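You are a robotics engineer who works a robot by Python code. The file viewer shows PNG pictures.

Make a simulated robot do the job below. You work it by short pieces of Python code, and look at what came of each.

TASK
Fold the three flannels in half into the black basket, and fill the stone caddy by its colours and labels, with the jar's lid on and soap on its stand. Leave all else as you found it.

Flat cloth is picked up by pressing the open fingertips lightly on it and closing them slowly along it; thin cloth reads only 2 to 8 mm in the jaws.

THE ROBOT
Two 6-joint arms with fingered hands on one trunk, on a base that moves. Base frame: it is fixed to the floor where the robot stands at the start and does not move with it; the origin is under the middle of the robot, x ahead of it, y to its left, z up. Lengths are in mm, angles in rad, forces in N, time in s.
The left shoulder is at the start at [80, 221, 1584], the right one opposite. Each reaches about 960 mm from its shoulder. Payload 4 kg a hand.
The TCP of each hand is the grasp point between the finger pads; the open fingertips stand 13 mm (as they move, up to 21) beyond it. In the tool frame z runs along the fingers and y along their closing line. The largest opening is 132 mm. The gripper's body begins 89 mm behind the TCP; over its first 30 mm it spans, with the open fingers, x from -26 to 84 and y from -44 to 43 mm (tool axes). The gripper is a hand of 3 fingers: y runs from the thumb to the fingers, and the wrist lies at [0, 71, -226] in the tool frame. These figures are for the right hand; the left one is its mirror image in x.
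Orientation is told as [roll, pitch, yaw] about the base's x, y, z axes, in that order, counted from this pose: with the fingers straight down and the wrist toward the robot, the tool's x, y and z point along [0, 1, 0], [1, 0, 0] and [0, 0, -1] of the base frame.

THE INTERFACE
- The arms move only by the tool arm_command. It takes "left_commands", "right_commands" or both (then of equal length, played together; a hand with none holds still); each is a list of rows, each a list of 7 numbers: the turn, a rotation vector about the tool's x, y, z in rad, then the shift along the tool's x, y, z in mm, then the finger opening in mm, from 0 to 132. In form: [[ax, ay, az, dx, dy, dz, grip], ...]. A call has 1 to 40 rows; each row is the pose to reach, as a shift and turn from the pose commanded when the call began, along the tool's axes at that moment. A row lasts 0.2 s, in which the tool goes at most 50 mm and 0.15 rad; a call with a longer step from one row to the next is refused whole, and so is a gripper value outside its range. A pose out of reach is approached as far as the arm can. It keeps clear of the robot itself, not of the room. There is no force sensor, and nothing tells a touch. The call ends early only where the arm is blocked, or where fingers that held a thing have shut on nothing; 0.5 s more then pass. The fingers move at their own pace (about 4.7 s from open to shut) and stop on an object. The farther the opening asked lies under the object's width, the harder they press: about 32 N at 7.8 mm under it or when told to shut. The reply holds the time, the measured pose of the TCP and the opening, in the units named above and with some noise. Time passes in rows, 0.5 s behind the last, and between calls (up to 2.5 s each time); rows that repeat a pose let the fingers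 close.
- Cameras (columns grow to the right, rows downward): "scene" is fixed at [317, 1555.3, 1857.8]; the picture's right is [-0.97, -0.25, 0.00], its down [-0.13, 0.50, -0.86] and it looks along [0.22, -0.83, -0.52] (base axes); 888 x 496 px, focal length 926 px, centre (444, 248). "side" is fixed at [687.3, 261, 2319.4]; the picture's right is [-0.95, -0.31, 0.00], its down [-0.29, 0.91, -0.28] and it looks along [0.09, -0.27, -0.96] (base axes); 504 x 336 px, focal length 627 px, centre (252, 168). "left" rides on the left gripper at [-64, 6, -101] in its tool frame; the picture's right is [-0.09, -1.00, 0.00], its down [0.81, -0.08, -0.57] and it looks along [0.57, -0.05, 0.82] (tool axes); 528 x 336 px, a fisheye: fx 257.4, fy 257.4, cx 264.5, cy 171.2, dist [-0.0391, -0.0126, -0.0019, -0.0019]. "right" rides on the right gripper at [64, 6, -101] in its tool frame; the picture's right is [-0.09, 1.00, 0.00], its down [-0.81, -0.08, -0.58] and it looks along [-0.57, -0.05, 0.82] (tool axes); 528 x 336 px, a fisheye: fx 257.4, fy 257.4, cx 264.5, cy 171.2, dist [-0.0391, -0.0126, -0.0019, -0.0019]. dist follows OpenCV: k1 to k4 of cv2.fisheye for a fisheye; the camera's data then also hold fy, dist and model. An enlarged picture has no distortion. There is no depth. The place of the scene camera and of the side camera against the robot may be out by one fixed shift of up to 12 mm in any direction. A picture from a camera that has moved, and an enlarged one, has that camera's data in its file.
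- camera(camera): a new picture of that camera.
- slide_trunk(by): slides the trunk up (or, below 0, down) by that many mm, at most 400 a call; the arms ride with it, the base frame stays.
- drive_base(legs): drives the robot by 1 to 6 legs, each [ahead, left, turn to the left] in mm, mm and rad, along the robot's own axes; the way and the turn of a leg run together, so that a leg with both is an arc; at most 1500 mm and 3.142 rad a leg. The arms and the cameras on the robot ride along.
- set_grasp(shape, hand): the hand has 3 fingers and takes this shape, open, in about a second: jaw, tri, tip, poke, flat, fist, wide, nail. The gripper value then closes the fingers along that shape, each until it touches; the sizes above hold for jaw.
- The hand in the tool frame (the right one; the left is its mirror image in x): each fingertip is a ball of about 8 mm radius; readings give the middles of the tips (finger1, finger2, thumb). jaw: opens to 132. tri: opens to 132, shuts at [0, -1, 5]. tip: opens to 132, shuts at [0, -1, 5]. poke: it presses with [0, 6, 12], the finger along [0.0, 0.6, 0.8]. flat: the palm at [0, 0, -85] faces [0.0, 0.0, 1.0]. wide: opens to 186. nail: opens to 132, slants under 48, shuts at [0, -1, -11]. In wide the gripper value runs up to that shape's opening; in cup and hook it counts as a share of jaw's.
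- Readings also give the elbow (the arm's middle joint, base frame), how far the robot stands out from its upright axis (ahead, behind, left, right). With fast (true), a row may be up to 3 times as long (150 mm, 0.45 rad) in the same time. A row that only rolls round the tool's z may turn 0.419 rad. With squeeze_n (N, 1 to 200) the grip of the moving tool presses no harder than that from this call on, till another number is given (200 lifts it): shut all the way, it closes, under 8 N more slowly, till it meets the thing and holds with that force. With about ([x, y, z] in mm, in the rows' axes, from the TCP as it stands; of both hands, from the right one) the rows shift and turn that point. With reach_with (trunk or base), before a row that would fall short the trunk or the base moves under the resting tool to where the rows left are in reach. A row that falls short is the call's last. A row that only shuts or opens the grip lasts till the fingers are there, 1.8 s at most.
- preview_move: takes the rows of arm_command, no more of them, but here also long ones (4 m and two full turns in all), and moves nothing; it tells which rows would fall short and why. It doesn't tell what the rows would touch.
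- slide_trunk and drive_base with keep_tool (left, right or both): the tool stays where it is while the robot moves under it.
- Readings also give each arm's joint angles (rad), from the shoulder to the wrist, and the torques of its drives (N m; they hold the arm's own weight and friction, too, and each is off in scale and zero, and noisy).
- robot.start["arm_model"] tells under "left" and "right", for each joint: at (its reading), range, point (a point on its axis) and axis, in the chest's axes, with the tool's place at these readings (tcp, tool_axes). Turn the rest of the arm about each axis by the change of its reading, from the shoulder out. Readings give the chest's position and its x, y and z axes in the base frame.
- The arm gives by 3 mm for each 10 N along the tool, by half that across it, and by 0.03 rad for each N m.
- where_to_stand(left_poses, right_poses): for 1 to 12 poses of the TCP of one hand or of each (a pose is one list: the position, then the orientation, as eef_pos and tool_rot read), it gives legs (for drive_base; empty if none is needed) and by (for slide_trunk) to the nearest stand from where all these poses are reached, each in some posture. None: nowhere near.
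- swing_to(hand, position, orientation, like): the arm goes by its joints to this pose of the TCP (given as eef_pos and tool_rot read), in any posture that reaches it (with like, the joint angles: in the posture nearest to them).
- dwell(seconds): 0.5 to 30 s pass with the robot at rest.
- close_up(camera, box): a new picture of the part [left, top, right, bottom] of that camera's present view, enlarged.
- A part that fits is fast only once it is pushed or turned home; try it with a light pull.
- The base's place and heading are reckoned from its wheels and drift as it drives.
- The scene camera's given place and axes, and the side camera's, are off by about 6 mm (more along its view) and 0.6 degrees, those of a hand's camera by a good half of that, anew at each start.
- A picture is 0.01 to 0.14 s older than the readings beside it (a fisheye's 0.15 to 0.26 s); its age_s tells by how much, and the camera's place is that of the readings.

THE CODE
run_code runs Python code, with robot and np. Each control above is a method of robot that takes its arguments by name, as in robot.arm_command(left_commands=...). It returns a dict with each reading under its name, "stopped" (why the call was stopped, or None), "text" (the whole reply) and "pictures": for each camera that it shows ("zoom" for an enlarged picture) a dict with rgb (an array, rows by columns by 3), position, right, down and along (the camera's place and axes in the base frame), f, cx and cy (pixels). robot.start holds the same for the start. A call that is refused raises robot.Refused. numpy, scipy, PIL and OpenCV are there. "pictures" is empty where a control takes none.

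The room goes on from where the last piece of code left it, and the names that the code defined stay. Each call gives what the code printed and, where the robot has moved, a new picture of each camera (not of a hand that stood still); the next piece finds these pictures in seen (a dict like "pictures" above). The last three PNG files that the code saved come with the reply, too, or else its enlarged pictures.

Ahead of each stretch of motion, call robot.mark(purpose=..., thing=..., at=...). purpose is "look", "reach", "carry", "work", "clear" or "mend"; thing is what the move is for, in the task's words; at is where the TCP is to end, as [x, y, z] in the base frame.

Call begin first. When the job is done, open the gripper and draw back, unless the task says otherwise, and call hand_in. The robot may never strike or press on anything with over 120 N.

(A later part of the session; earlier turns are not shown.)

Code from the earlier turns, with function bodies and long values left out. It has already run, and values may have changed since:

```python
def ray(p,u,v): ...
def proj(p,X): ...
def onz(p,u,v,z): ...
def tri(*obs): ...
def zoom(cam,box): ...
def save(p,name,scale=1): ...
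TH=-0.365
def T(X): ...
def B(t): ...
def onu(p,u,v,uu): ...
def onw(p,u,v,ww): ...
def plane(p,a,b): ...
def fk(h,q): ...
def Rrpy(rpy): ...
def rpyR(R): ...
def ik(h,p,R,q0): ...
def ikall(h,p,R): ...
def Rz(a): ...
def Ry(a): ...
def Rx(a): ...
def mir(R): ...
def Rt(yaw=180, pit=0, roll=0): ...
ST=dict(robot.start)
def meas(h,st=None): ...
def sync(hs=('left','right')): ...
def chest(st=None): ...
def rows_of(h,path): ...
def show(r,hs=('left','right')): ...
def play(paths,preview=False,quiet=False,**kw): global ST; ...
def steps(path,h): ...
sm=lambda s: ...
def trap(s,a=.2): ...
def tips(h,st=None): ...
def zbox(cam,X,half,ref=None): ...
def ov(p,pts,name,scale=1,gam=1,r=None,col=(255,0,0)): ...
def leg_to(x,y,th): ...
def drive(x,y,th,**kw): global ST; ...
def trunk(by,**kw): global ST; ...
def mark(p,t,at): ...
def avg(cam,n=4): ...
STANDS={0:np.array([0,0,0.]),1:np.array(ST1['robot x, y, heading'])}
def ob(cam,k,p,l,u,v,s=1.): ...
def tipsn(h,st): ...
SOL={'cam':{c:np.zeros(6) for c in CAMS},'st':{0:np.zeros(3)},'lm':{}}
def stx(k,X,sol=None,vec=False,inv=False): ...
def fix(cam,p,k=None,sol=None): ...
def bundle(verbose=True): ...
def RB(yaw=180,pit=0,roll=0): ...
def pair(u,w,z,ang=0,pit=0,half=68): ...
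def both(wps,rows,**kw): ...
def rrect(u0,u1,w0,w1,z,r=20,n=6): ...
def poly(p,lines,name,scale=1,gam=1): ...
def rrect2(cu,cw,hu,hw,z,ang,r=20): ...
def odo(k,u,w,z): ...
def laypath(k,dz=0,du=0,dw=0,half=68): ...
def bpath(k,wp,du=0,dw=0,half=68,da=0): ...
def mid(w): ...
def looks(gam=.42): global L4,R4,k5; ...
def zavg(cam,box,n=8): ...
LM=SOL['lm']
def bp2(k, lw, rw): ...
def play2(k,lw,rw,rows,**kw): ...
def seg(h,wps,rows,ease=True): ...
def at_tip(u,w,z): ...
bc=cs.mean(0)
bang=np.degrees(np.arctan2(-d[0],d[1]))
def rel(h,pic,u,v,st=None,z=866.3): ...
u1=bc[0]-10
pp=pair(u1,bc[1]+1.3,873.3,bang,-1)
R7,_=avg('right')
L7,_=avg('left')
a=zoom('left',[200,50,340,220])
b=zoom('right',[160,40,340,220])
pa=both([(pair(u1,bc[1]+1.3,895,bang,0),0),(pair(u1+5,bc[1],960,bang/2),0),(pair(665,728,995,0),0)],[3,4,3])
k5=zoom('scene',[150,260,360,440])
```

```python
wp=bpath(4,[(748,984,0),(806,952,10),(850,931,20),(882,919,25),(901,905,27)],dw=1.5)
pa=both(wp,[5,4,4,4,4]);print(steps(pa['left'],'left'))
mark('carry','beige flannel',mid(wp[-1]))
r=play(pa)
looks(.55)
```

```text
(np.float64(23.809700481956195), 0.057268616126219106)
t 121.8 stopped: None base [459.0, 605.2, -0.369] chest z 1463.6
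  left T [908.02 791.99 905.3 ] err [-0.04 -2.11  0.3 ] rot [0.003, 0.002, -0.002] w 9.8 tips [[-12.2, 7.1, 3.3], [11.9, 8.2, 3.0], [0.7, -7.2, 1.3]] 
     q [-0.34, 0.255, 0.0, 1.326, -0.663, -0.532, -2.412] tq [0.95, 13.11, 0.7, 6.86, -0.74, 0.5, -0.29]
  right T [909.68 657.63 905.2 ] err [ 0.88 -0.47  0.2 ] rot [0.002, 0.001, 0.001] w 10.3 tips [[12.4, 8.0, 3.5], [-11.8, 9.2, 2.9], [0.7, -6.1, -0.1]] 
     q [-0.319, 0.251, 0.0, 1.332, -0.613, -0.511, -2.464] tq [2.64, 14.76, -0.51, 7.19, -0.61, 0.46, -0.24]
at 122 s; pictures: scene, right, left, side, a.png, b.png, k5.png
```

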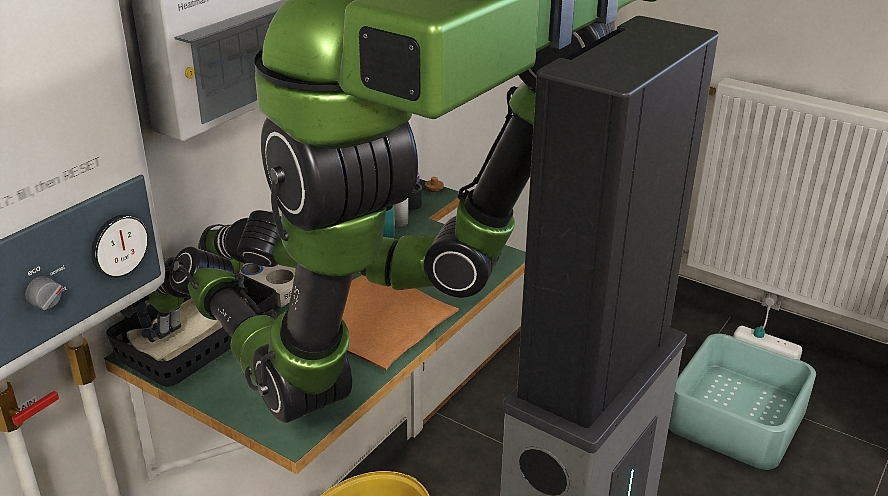

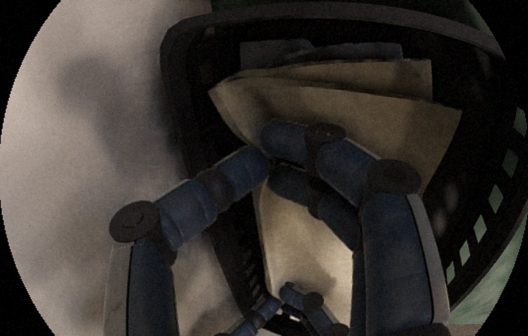

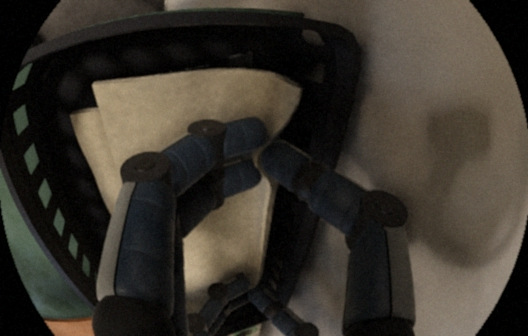

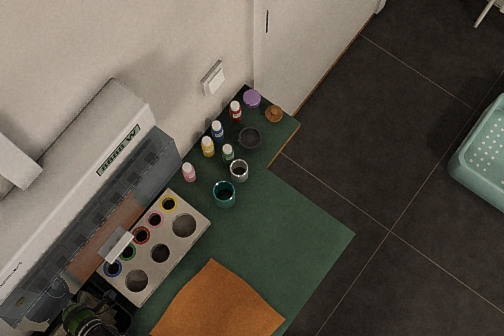

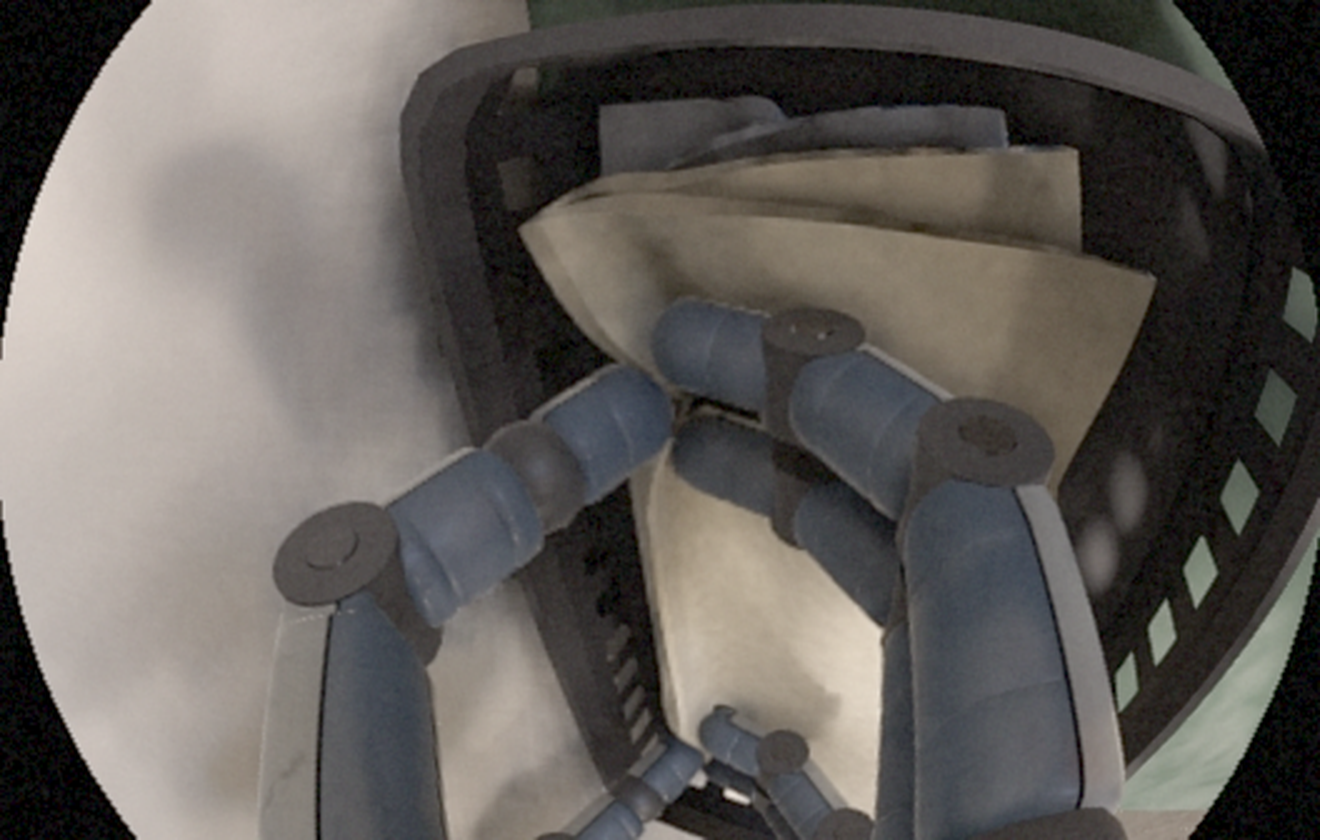

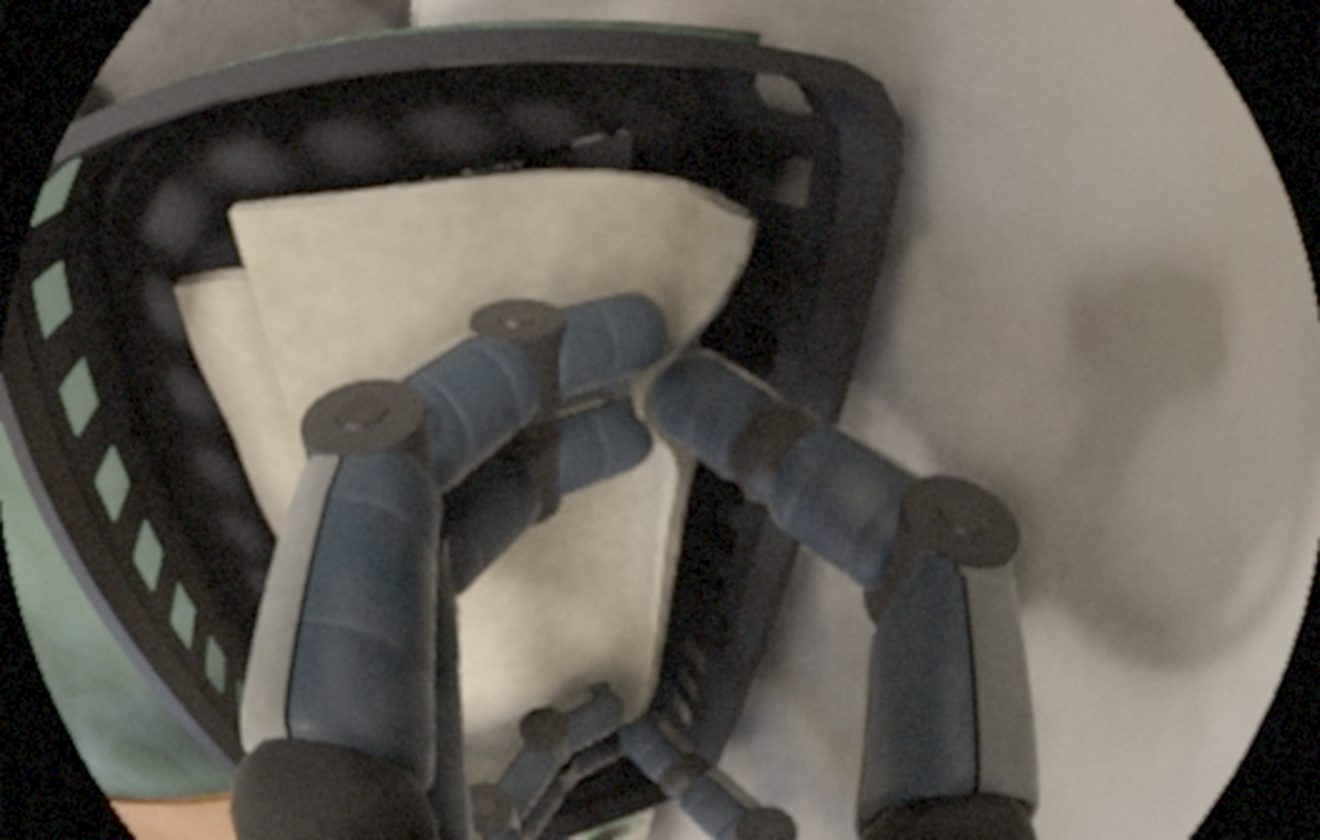

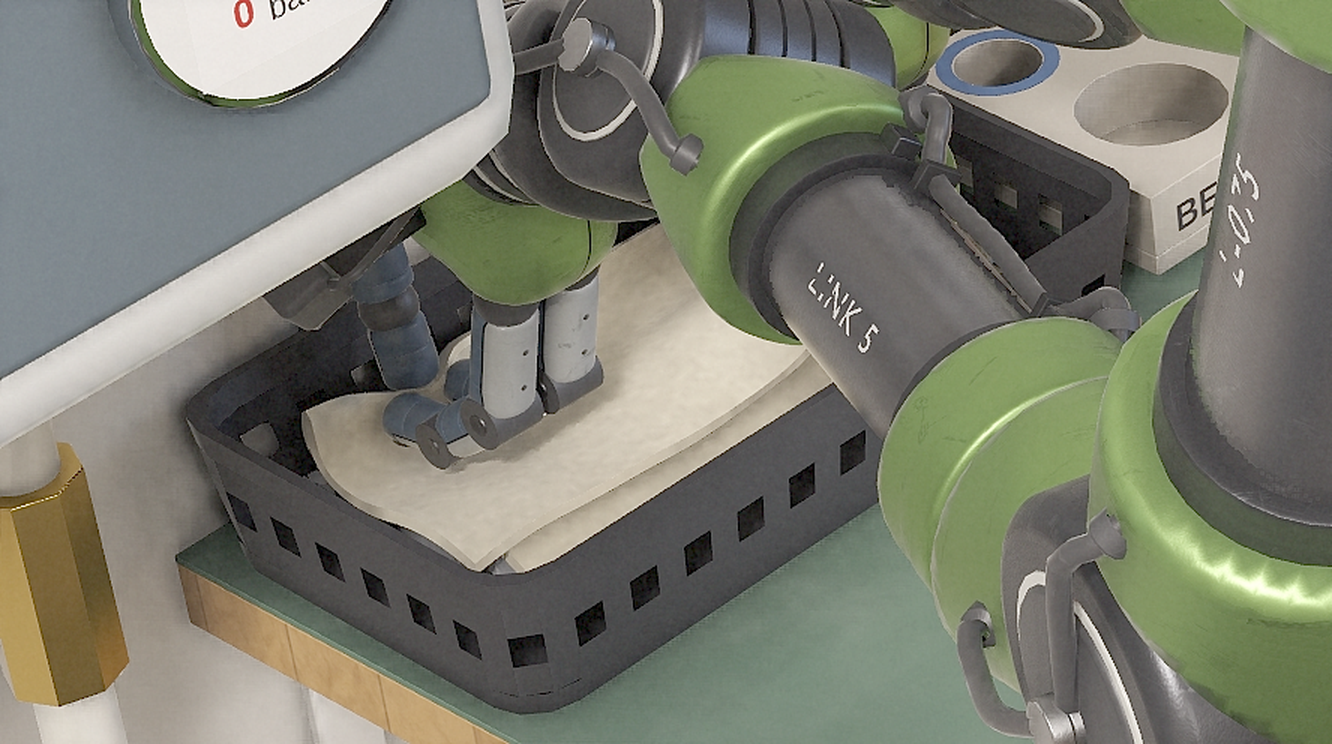

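```python
import inspect
wp=bpath(4,[(896,908,26,26),(890,922,25,28),(868,952,18,32),(790,978,4,37),(650,975,0,37)],dw=1.5)
pa=both(wp,[5,2,2,3,4])
print([steps(pa[h],h) for h in pa])
mark('clear','beige flannel',wp[-1][0]['right'][0])
r=play(pa)
k5=zoom('scene',[100,258,285,392]);ov(k5,[],'k5.png',1.5,.55)
looks()
```

```text
[(np.float64(46.28474565325061), 0.09568921685075624), (np.float64(46.284745653250624), 0.09568921685075624)]
t 126.1 stopped: None base [459.0, 605.2, -0.369] chest z 1463.6
  left T [656.95 792.61 975.1 ] err [-0.1  -1.49  0.1 ] rot [0.0, -0.004, -0.0] w 36.1 tips [[-11.8, 26.9, 6.5], [11.6, 26.5, 5.0], [0.8, -27.9, 4.0]] 
     q [-0.499, -0.086, 0.0, 2.107, -0.325, -1.393, -2.683] tq [0.53, 7.78, -0.13, 6.55, -0.26, 0.57, -0.07]
  right T [658.63 656.55 975.1 ] err [ 0.83 -1.56  0.1 ] rot [0.001, -0.003, -0.002] w 36.4 tips [[11.7, 26.0, 4.7], [-11.9, 26.0, 4.7], [0.1, -28.2, 4.1]] 
     q [-0.468, -0.093, 0.0, 2.114, -0.297, -1.382, -2.719] tq [0.45, 7.27, -0.57, 6.86, -0.29, 0.66, 0.02]
at 126 s; pictures: scene, right, left, side, a.png, b.png, k5.png
```

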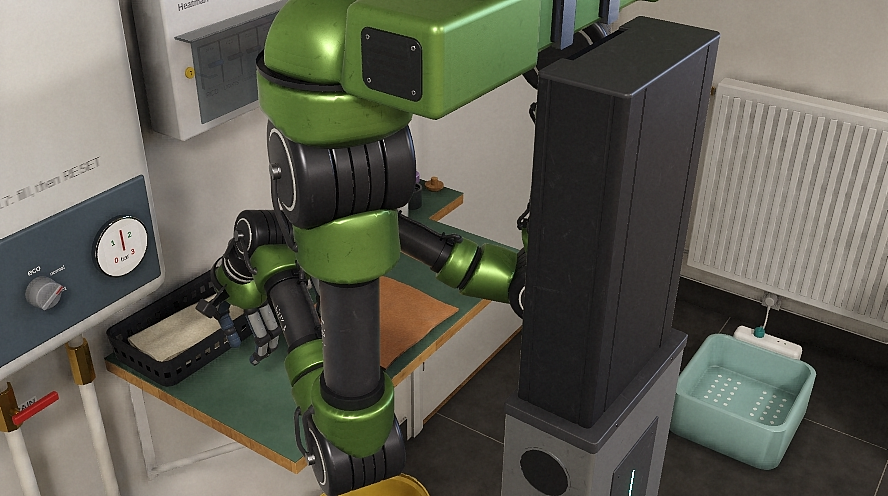

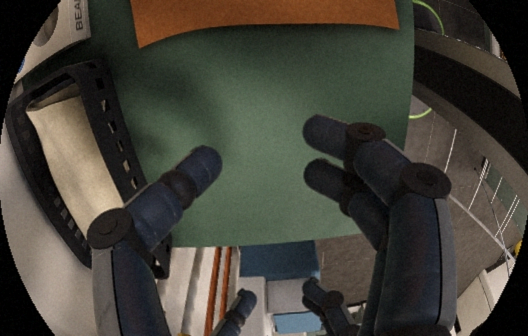

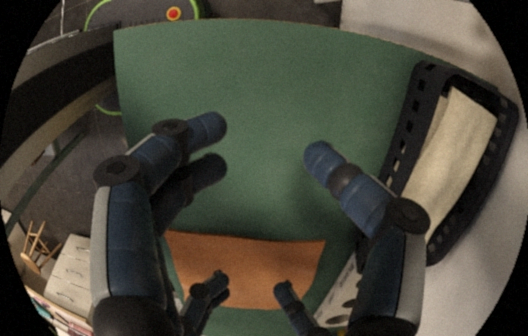

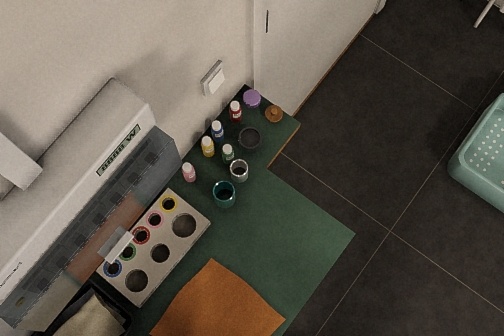

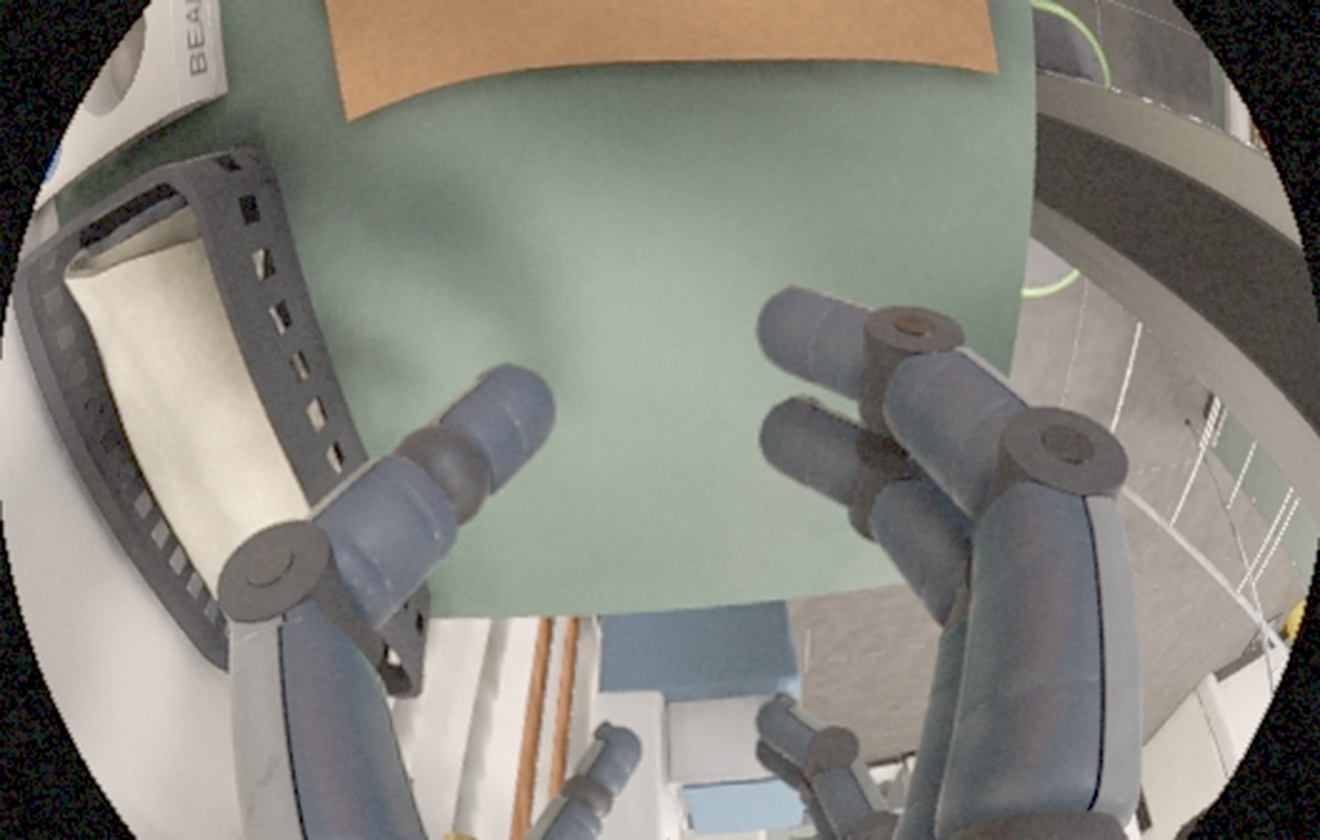

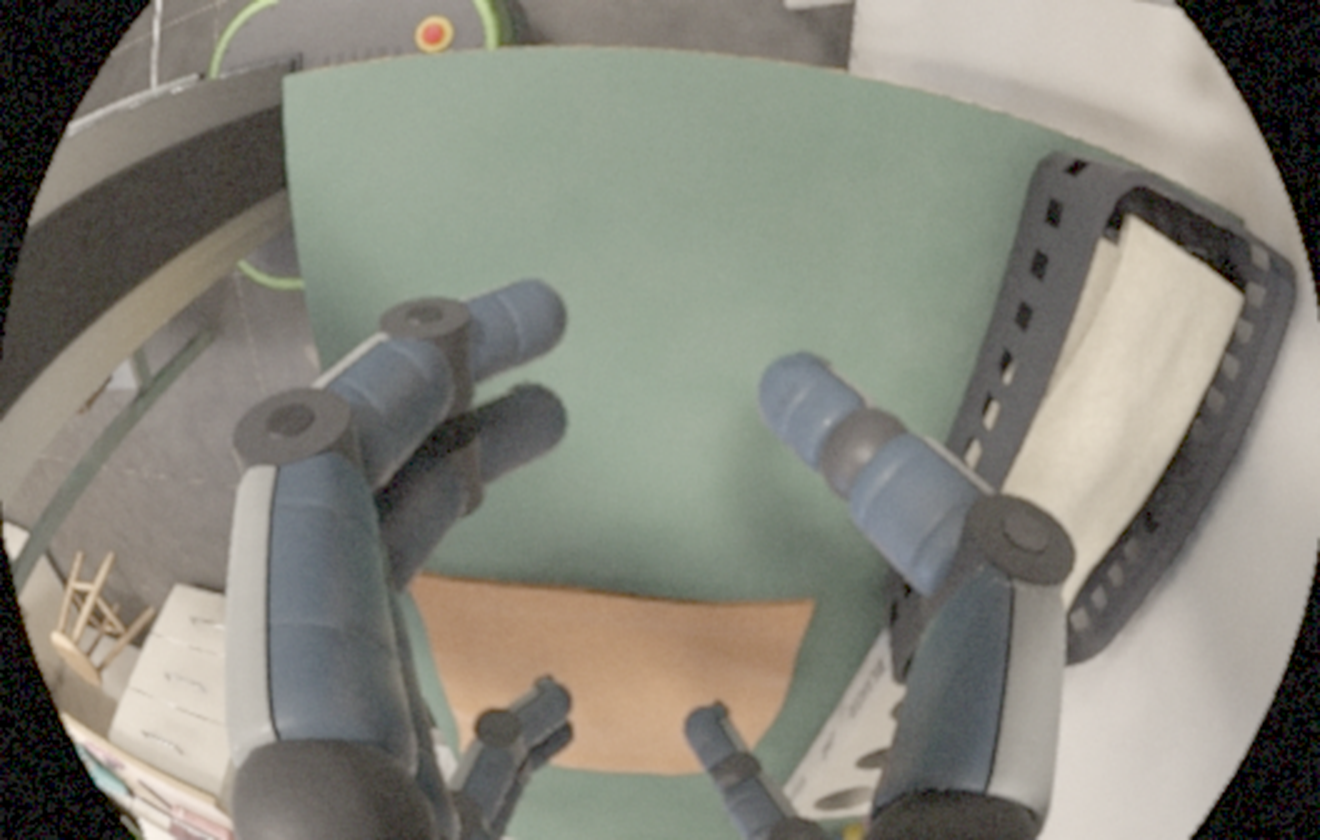

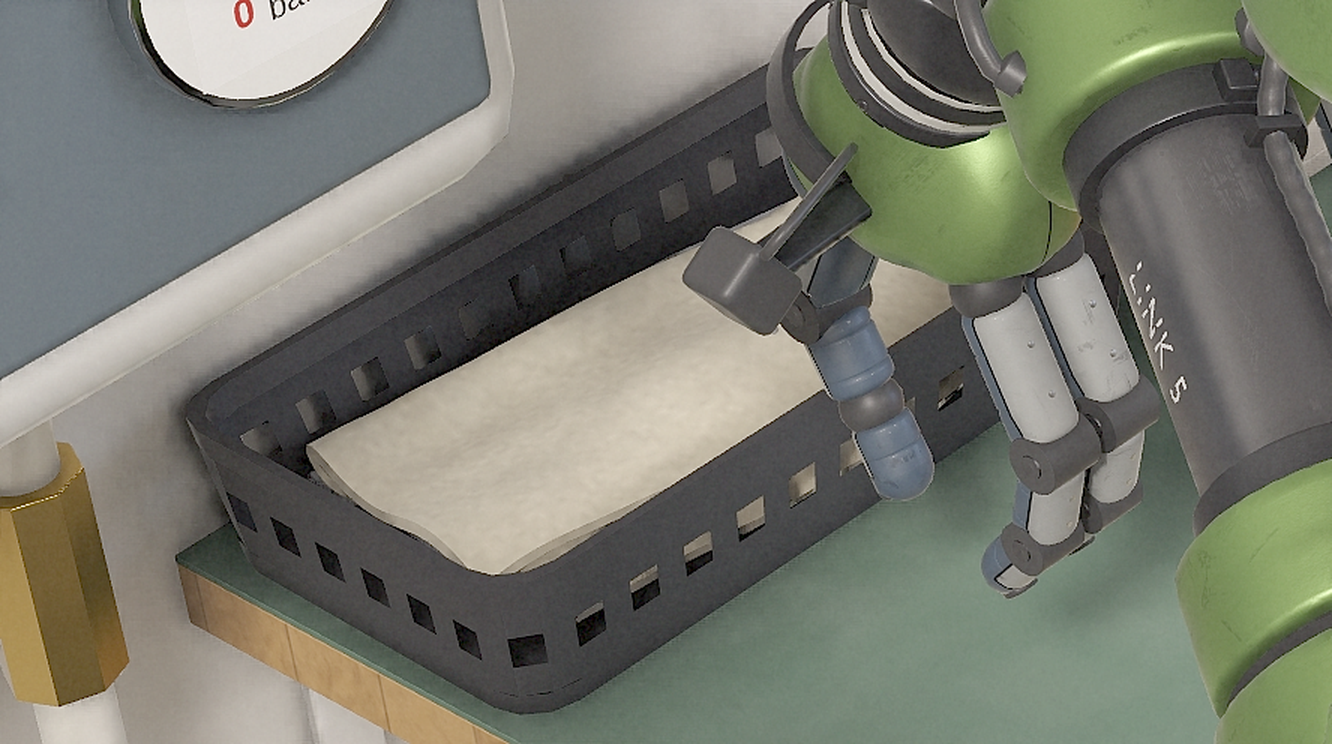

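```python
print(T(np.r_[ST['robot x, y, heading'][:2],0]), odo(4,644.4,492.6,0), {k:T(LM[k]).round(1) for k in LM})
oc=odo(4,644.4,492.6,0)
bt=B([213,oc[1]+1,0])
mark('reach','orange flannel',B([oc[0],oc[1]-68,975]))
r=drive(bt[0],bt[1],TH)
STANDS[5]=np.array(ST['robot x, y, heading'],float);SOL['st'][5]=SOL['st'][4].copy()
print(T(np.r_[STANDS[5][:2],0]))
R5,_=avg('right',5);L5,_=avg('left',5)
names=[k for k in LM]
ov(fix('right',R5,5),[LM[k] for k in names],'a.png',2.5,.5);ov(fix('left',L5,5),[LM[k] for k in names],'b.png',2.5,.5)
```

```text
[212.74 729.17   0.  ] [651.9  493.14   0.  ] {'b1': array([751.2, 837.5, 866.3]), 'b2': array([744.1, 620.4, 866.5]), 'b3': array([524.6, 629.3, 866.3]), 'b4': array([531.7, 846.1, 866.4]), 'beaker': array([819.1, 254.4, 933.3]), 'blue': array([931.2, 145.1, 947.6]), 'c1': array([932.2, 322.8, 892.9]), 'c2': array([806.3, 323. , 893. ]), 'c3': array([807.2, 571.2, 892.9]), 'g1': array([755.5, 364.6, 865.8]), 'g2': array([763.5, 147.4, 866.3]), 'g3': array([544.6, 140.5, 866.3]), 'g4': array([536.6, 357.8, 865.8]), 'green': array([875. , 173.7, 947.7]), 'hb': array([908.9, 543.3, 892.9]), 'hbeaker': array([848.1, 530.6, 892.9]), 'hg': array([908.8, 495.2, 892.9]), 'hjar': array([847.6, 450.5, 892.9]), 'hp': array([908.3, 399.7, 892.9]), 'hr': array([908.7, 447.3, 892.9]), 'hsoap': array([846.8, 367.8, 892.9]), 'hy': array([908.4, 351.7, 892.9]), 'inner': array([790.3, 133.5, 860.3]), 'jar': array([829.7, 186.6, 920.3]), 'lid': array([860.4,  14.8, 889.3]), 'o1': array([753.7, 601.1, 866.2]), 'o2': array([753.7, 383.9, 866.7]), 'o3': array([534.7, 385. , 866.9]), 'o4': array([534.2, 601.9, 866.1]), 'pink': array([918.2, 265. , 947.4]), 'red': array([929.1,  79.5, 946.9]), 'soap': array([927.7,  18. , 882.1]), 'stand': array([859.8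, 108. , 903.1]), 'tcorner': array([795.3, -10.3, 860.4]), 'tfr': array([526.8, 127.6, 860.4]), 'yellow': array([924.1, 188.8, 947.4])}
t 128.4 stopped: None base [377.8, 385.1, -0.364] chest z 1463.6
  left T [657.42 560.27 975.2 ] err [0. 0. 0.] rot [0.0, 0.0, 0.0] w 36.1 tips [[-11.8, 26.9, 6.5], [11.6, 26.5, 5.0], [0.8, -27.9, 4.0]] 
     q [-0.499, -0.086, 0.0, 2.107, -0.325, -1.393, -2.683] tq [-0.45, 7.29, 0.02, 6.76, -0.38, 0.49, -0.07]
  right T [659.08 424.53 974.9 ] err [0. 0. 0.] rot [0.0, 0.0, 0.0] w 36.4 tips [[11.7, 26.0, 4.7], [-11.9, 26.0, 4.7], [0.1, -28.2, 4.1]] 
     q [-0.469, -0.094, 0.0, 2.115, -0.297, -1.382, -2.717] tq [0.47, 7.4, -0.08, 6.93, -0.1, 0.55, -0.01]
[215.45 494.59   0.  ]
at 128 s; pictures: scene, right, left, side, a.png, b.png
```

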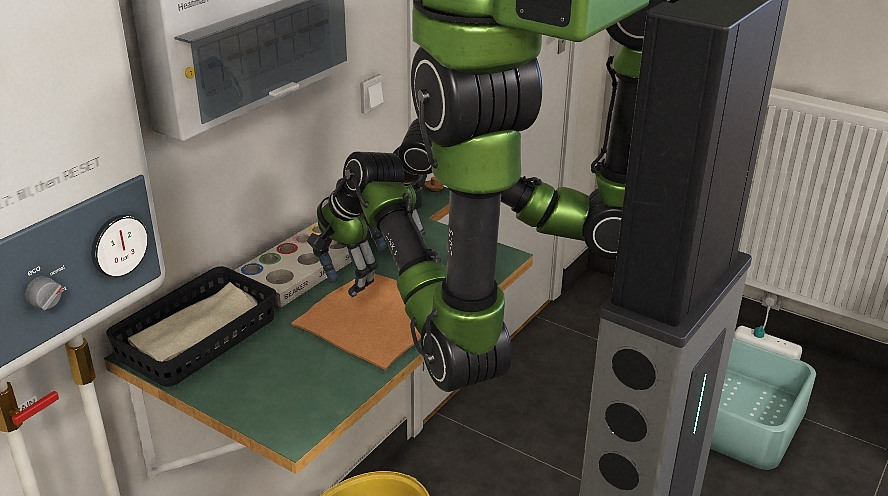

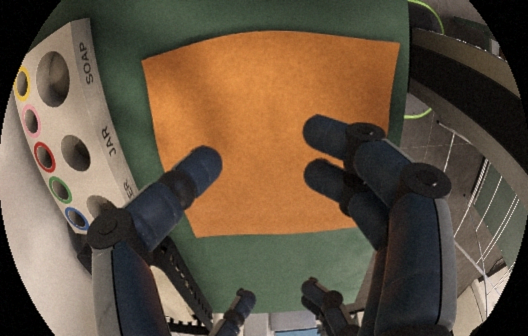

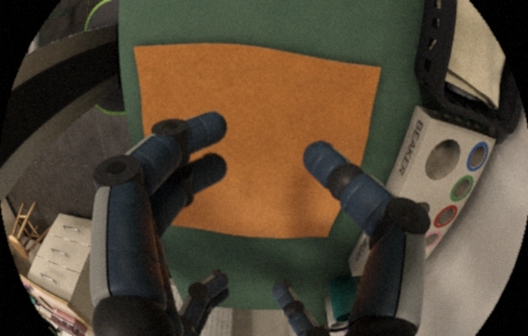

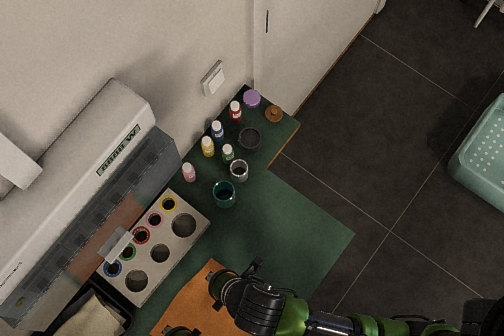

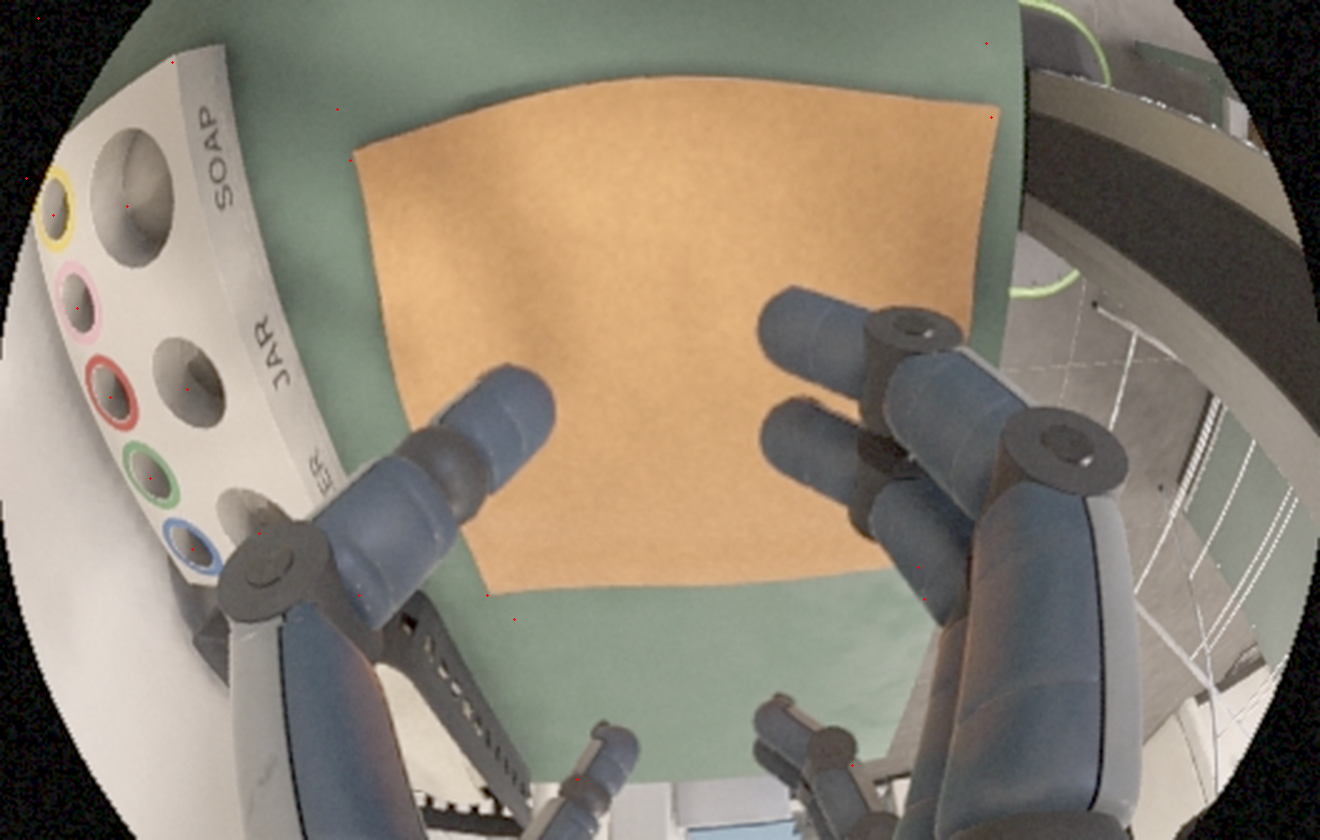

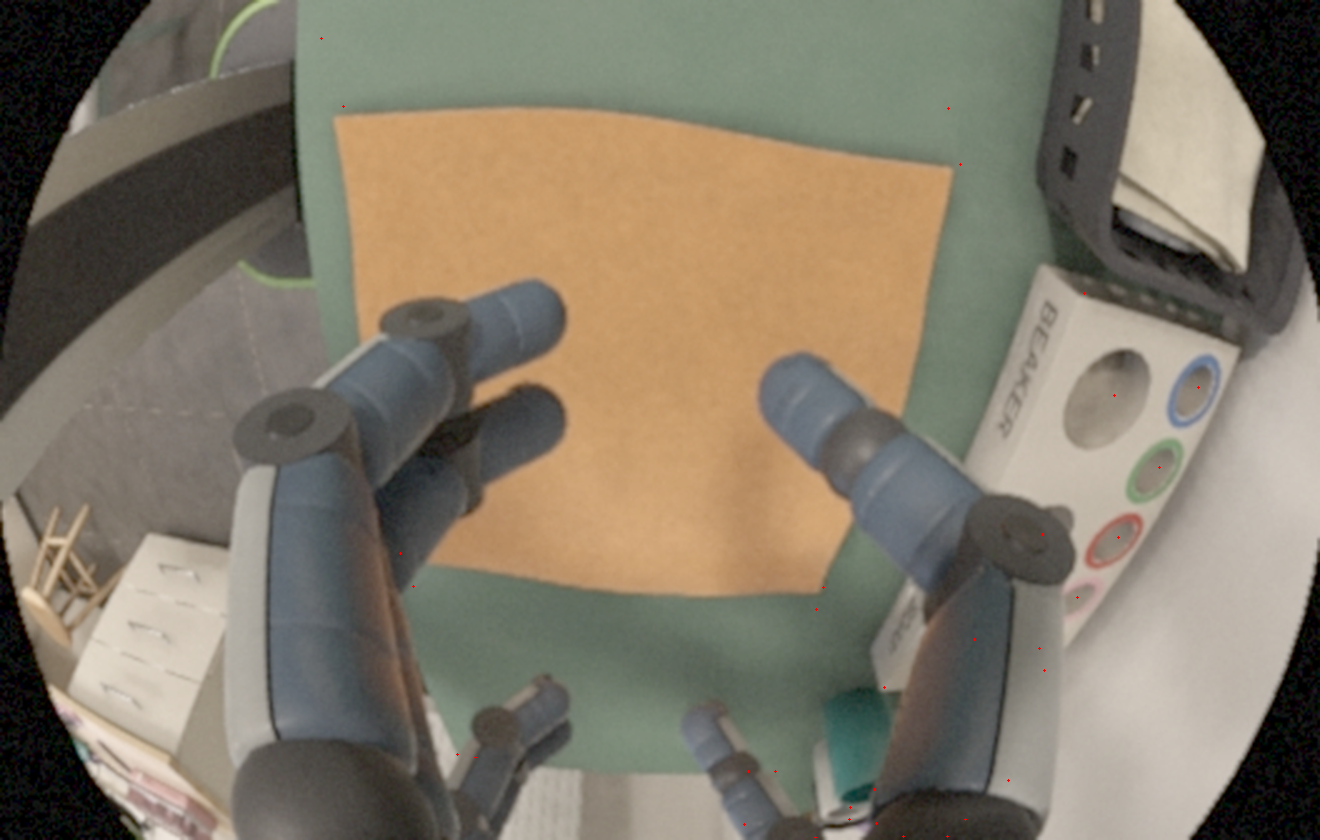

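```python
for l,(x,y) in dict(o2=(355,151),o3=(999,107),o1=(492,593),c2=(175,55),hsoap=(132,198),hjar=(189,383),hp=(78,303),hr=(111,393),hg=(151,474),hb=(192,547),hy=(55,209)).items(): ob('right',5,R5,l,x/2.5,y/2.5,.8)
for l,(x,y) in dict(o4=(336,116),o1=(952,168),o2=(818,592),hbeaker=(1106,399),hb=(1194,391),hg=(1154,471),hr=(1114,540)).items(): ob('left',5,L5,l,x/2.5,y/2.5,.8)
bundle();LM=SOL['lm']
oc=np.array([odo(5,*T(LM[k])) for k in('o1','o2','o3','o4')]);print(oc,oc.mean(0))
print('right',[rel('right',R5,x/2.5,y/2.5).round(1) for x,y in[(355,151),(999,107),(492,593)]])
print('left',[rel('left',L5,x/2.5,y/2.5).round(1) for x,y in[(336,116),(952,168),(818,592)]])
print([T(meas(h)[0]) for h in('left','right')])
```

```text
rms 0.6716300408427336 [('left', 1, 'g4', [-2.4, 0.7]), ('left', 1, 'hsoap', [2.7, 0.2]), ('left', 1, 'hjar', [2.4, 0.1]), ('left', 1, 'tcorner', [-1.2, 2.3]), ('left', 1, 'c2', [-2.4, -2.1]), ('left', 4, 'o4', [-2.3, 1.7])]
scene [ 3.37 -1.8  10.03] [-2.8   4.65 -9.26]
side [ 1.23 -2.04  2.99] [-3.63 -1.12 -1.91]
right [ 0.58 -1.9   5.66] [2.6  4.11 1.5 ]
left [-0.58  2.68 -2.6 ] [-5.27  1.46  1.47]
{0: [0.0, 0.0, 0.0], 1: [1.1, 2.4, -0.8], 2: [-2.1, 1.5, -1.7], 3: [-1.2, 5.5, -2.4], 4: [-7.1, 2.1, 0.2], 5: [-2.7, 5.7, -3.8]} {'cloth': np.float64(866.2726222480431), 'table': np.float64(860.3478650120887), 'caddy': np.float64(892.7698381690786)}
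sd z [0.64 0.87 0.74]
[[757.89 598.92 866.22]
 [758.6  381.59 866.69]
 [539.6  381.8  866.88]
 [538.48 598.81 866.06]] [648.64 490.28 866.46]
right [array([98.9, 44.1]), array([-120.7,   42.4]), array([ 100.2, -173.5])]
left [array([-118.7,  -39.6]), array([100.5, -37.7]), array([ 99.5, 181.4])]
[array([657.42, 560.27, 975.2 ]), array([659.08, 424.53, 974.9 ])]
at 128 s; pictures: none, as the robot has not moved
```

```python
k6=zavg('scene',[100,258,285,392],3);ov(k6,[],'k5.png',1.5,.55)
z=zavg('left',[400,0,528,130],4);ov(z,[],'b.png',2,.55)
z2=zavg('side',[40,270,150,336],4);ov(z2,[],'a.png',2,.45)
```

```text
at 128 s; pictures: k5.png, b.png, a.png
```

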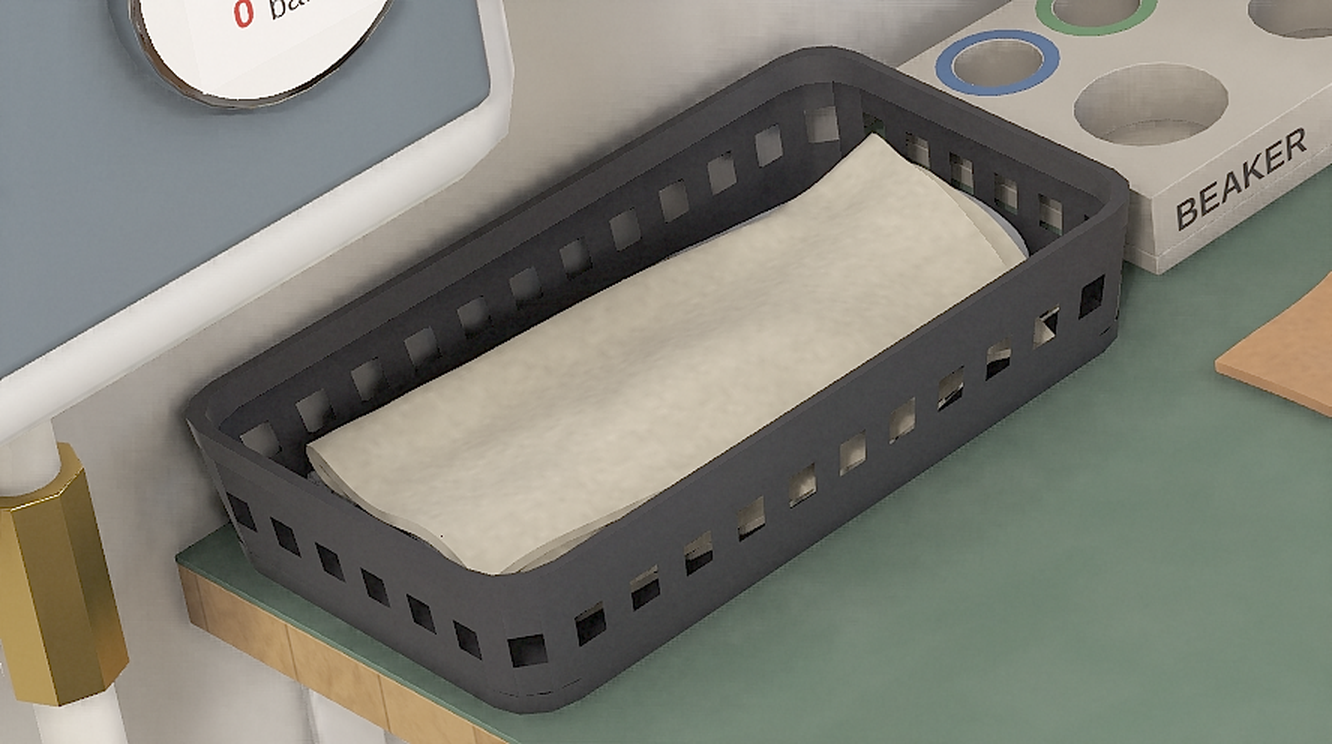

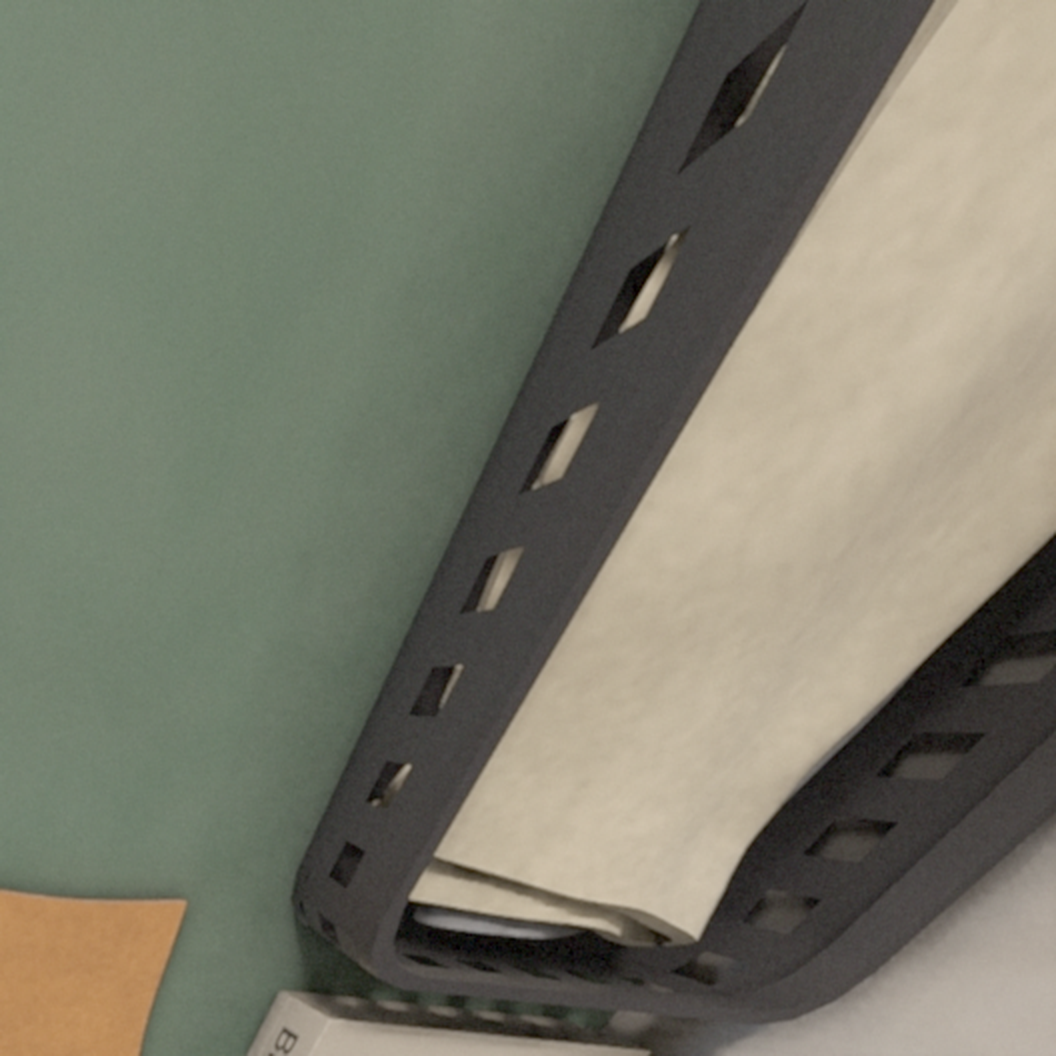

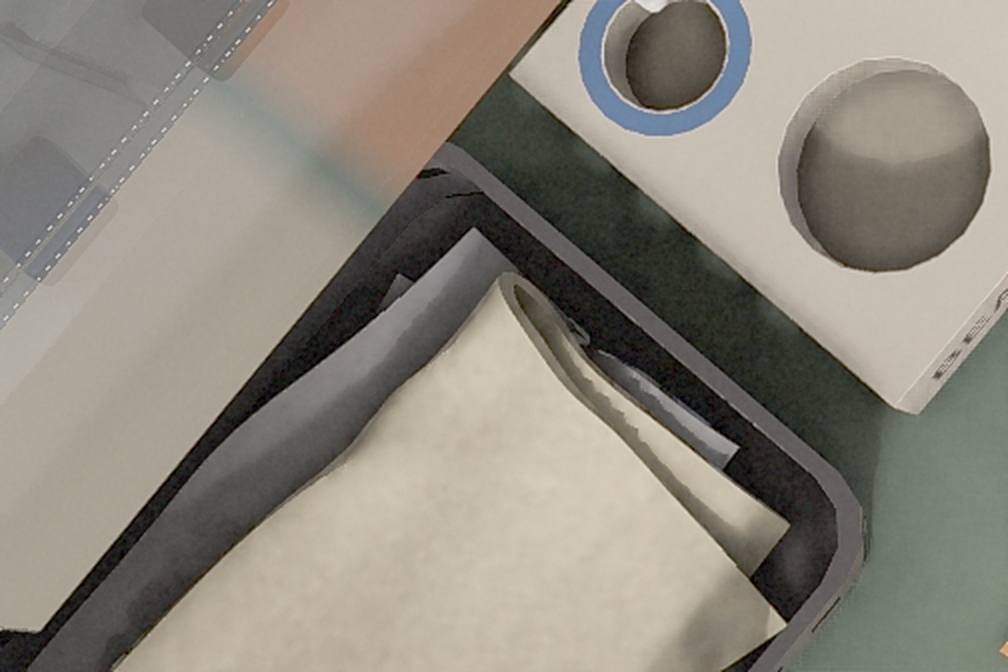

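```python
uo,wo,ao=642.3,490.3,0.2
wp=[(pair(uo,wo,895,ao,-1),37),(pair(uo,wo,878,ao,-1),37),(pair(uo,wo,873.3,ao,-1),37)]
pa=both(wp,[4,2,1]);print([steps(pa[h],h) for h in pa])
mark('reach','orange flannel',wp[-1][0]['right'][0])
r=play(pa,squeeze_n=20)
looks(.5)
print('right',T(meas('right')[0]),'left',T(meas('left')[0]))
```

```text
[(np.float64(27.376983097192127), 0.00781457207749776), (np.float64(27.360896262860667), 0.0071204425037563164)]
t 130.2 stopped: None base [377.8, 385.2, -0.364] chest z 1464.0
  left T [641.95 559.29 876.8 ] err [-0.11  0.99  3.5 ] rot [-0.004, -0.004, -0.003] w 36.9 tips [[-11.8, 26.9, 6.5], [11.6, 26.5, 5.0], [0.8, -27.9, 4.0]] 
     q [-0.517, -0.159, 0.0, 1.885, -0.349, -1.133, -2.574] tq [0.45, 3.64, 0.33, 3.81, -0.14, 0.07, -0.19]
  right T [642.66 423.81 876.9 ] err [0.12 1.51 3.6 ] rot [-0.002, -0.005, -0.001] w 37.2 tips [[12.4, 26.9, 4.8], [-11.9, 26.0, 4.7], [0.1, -28.2, 4.1]] 
     q [-0.483, -0.175, 0.0, 1.901, -0.333, -1.122, -2.606] tq [0.82, 3.72, -0.51, 4.18, 0.08, 0.32, -0.03]
right [642.66 423.81 876.9 ] left [641.95 559.29 876.8 ]
at 130 s; pictures: scene, right, left, side, a.png, b.png, k5.png
```

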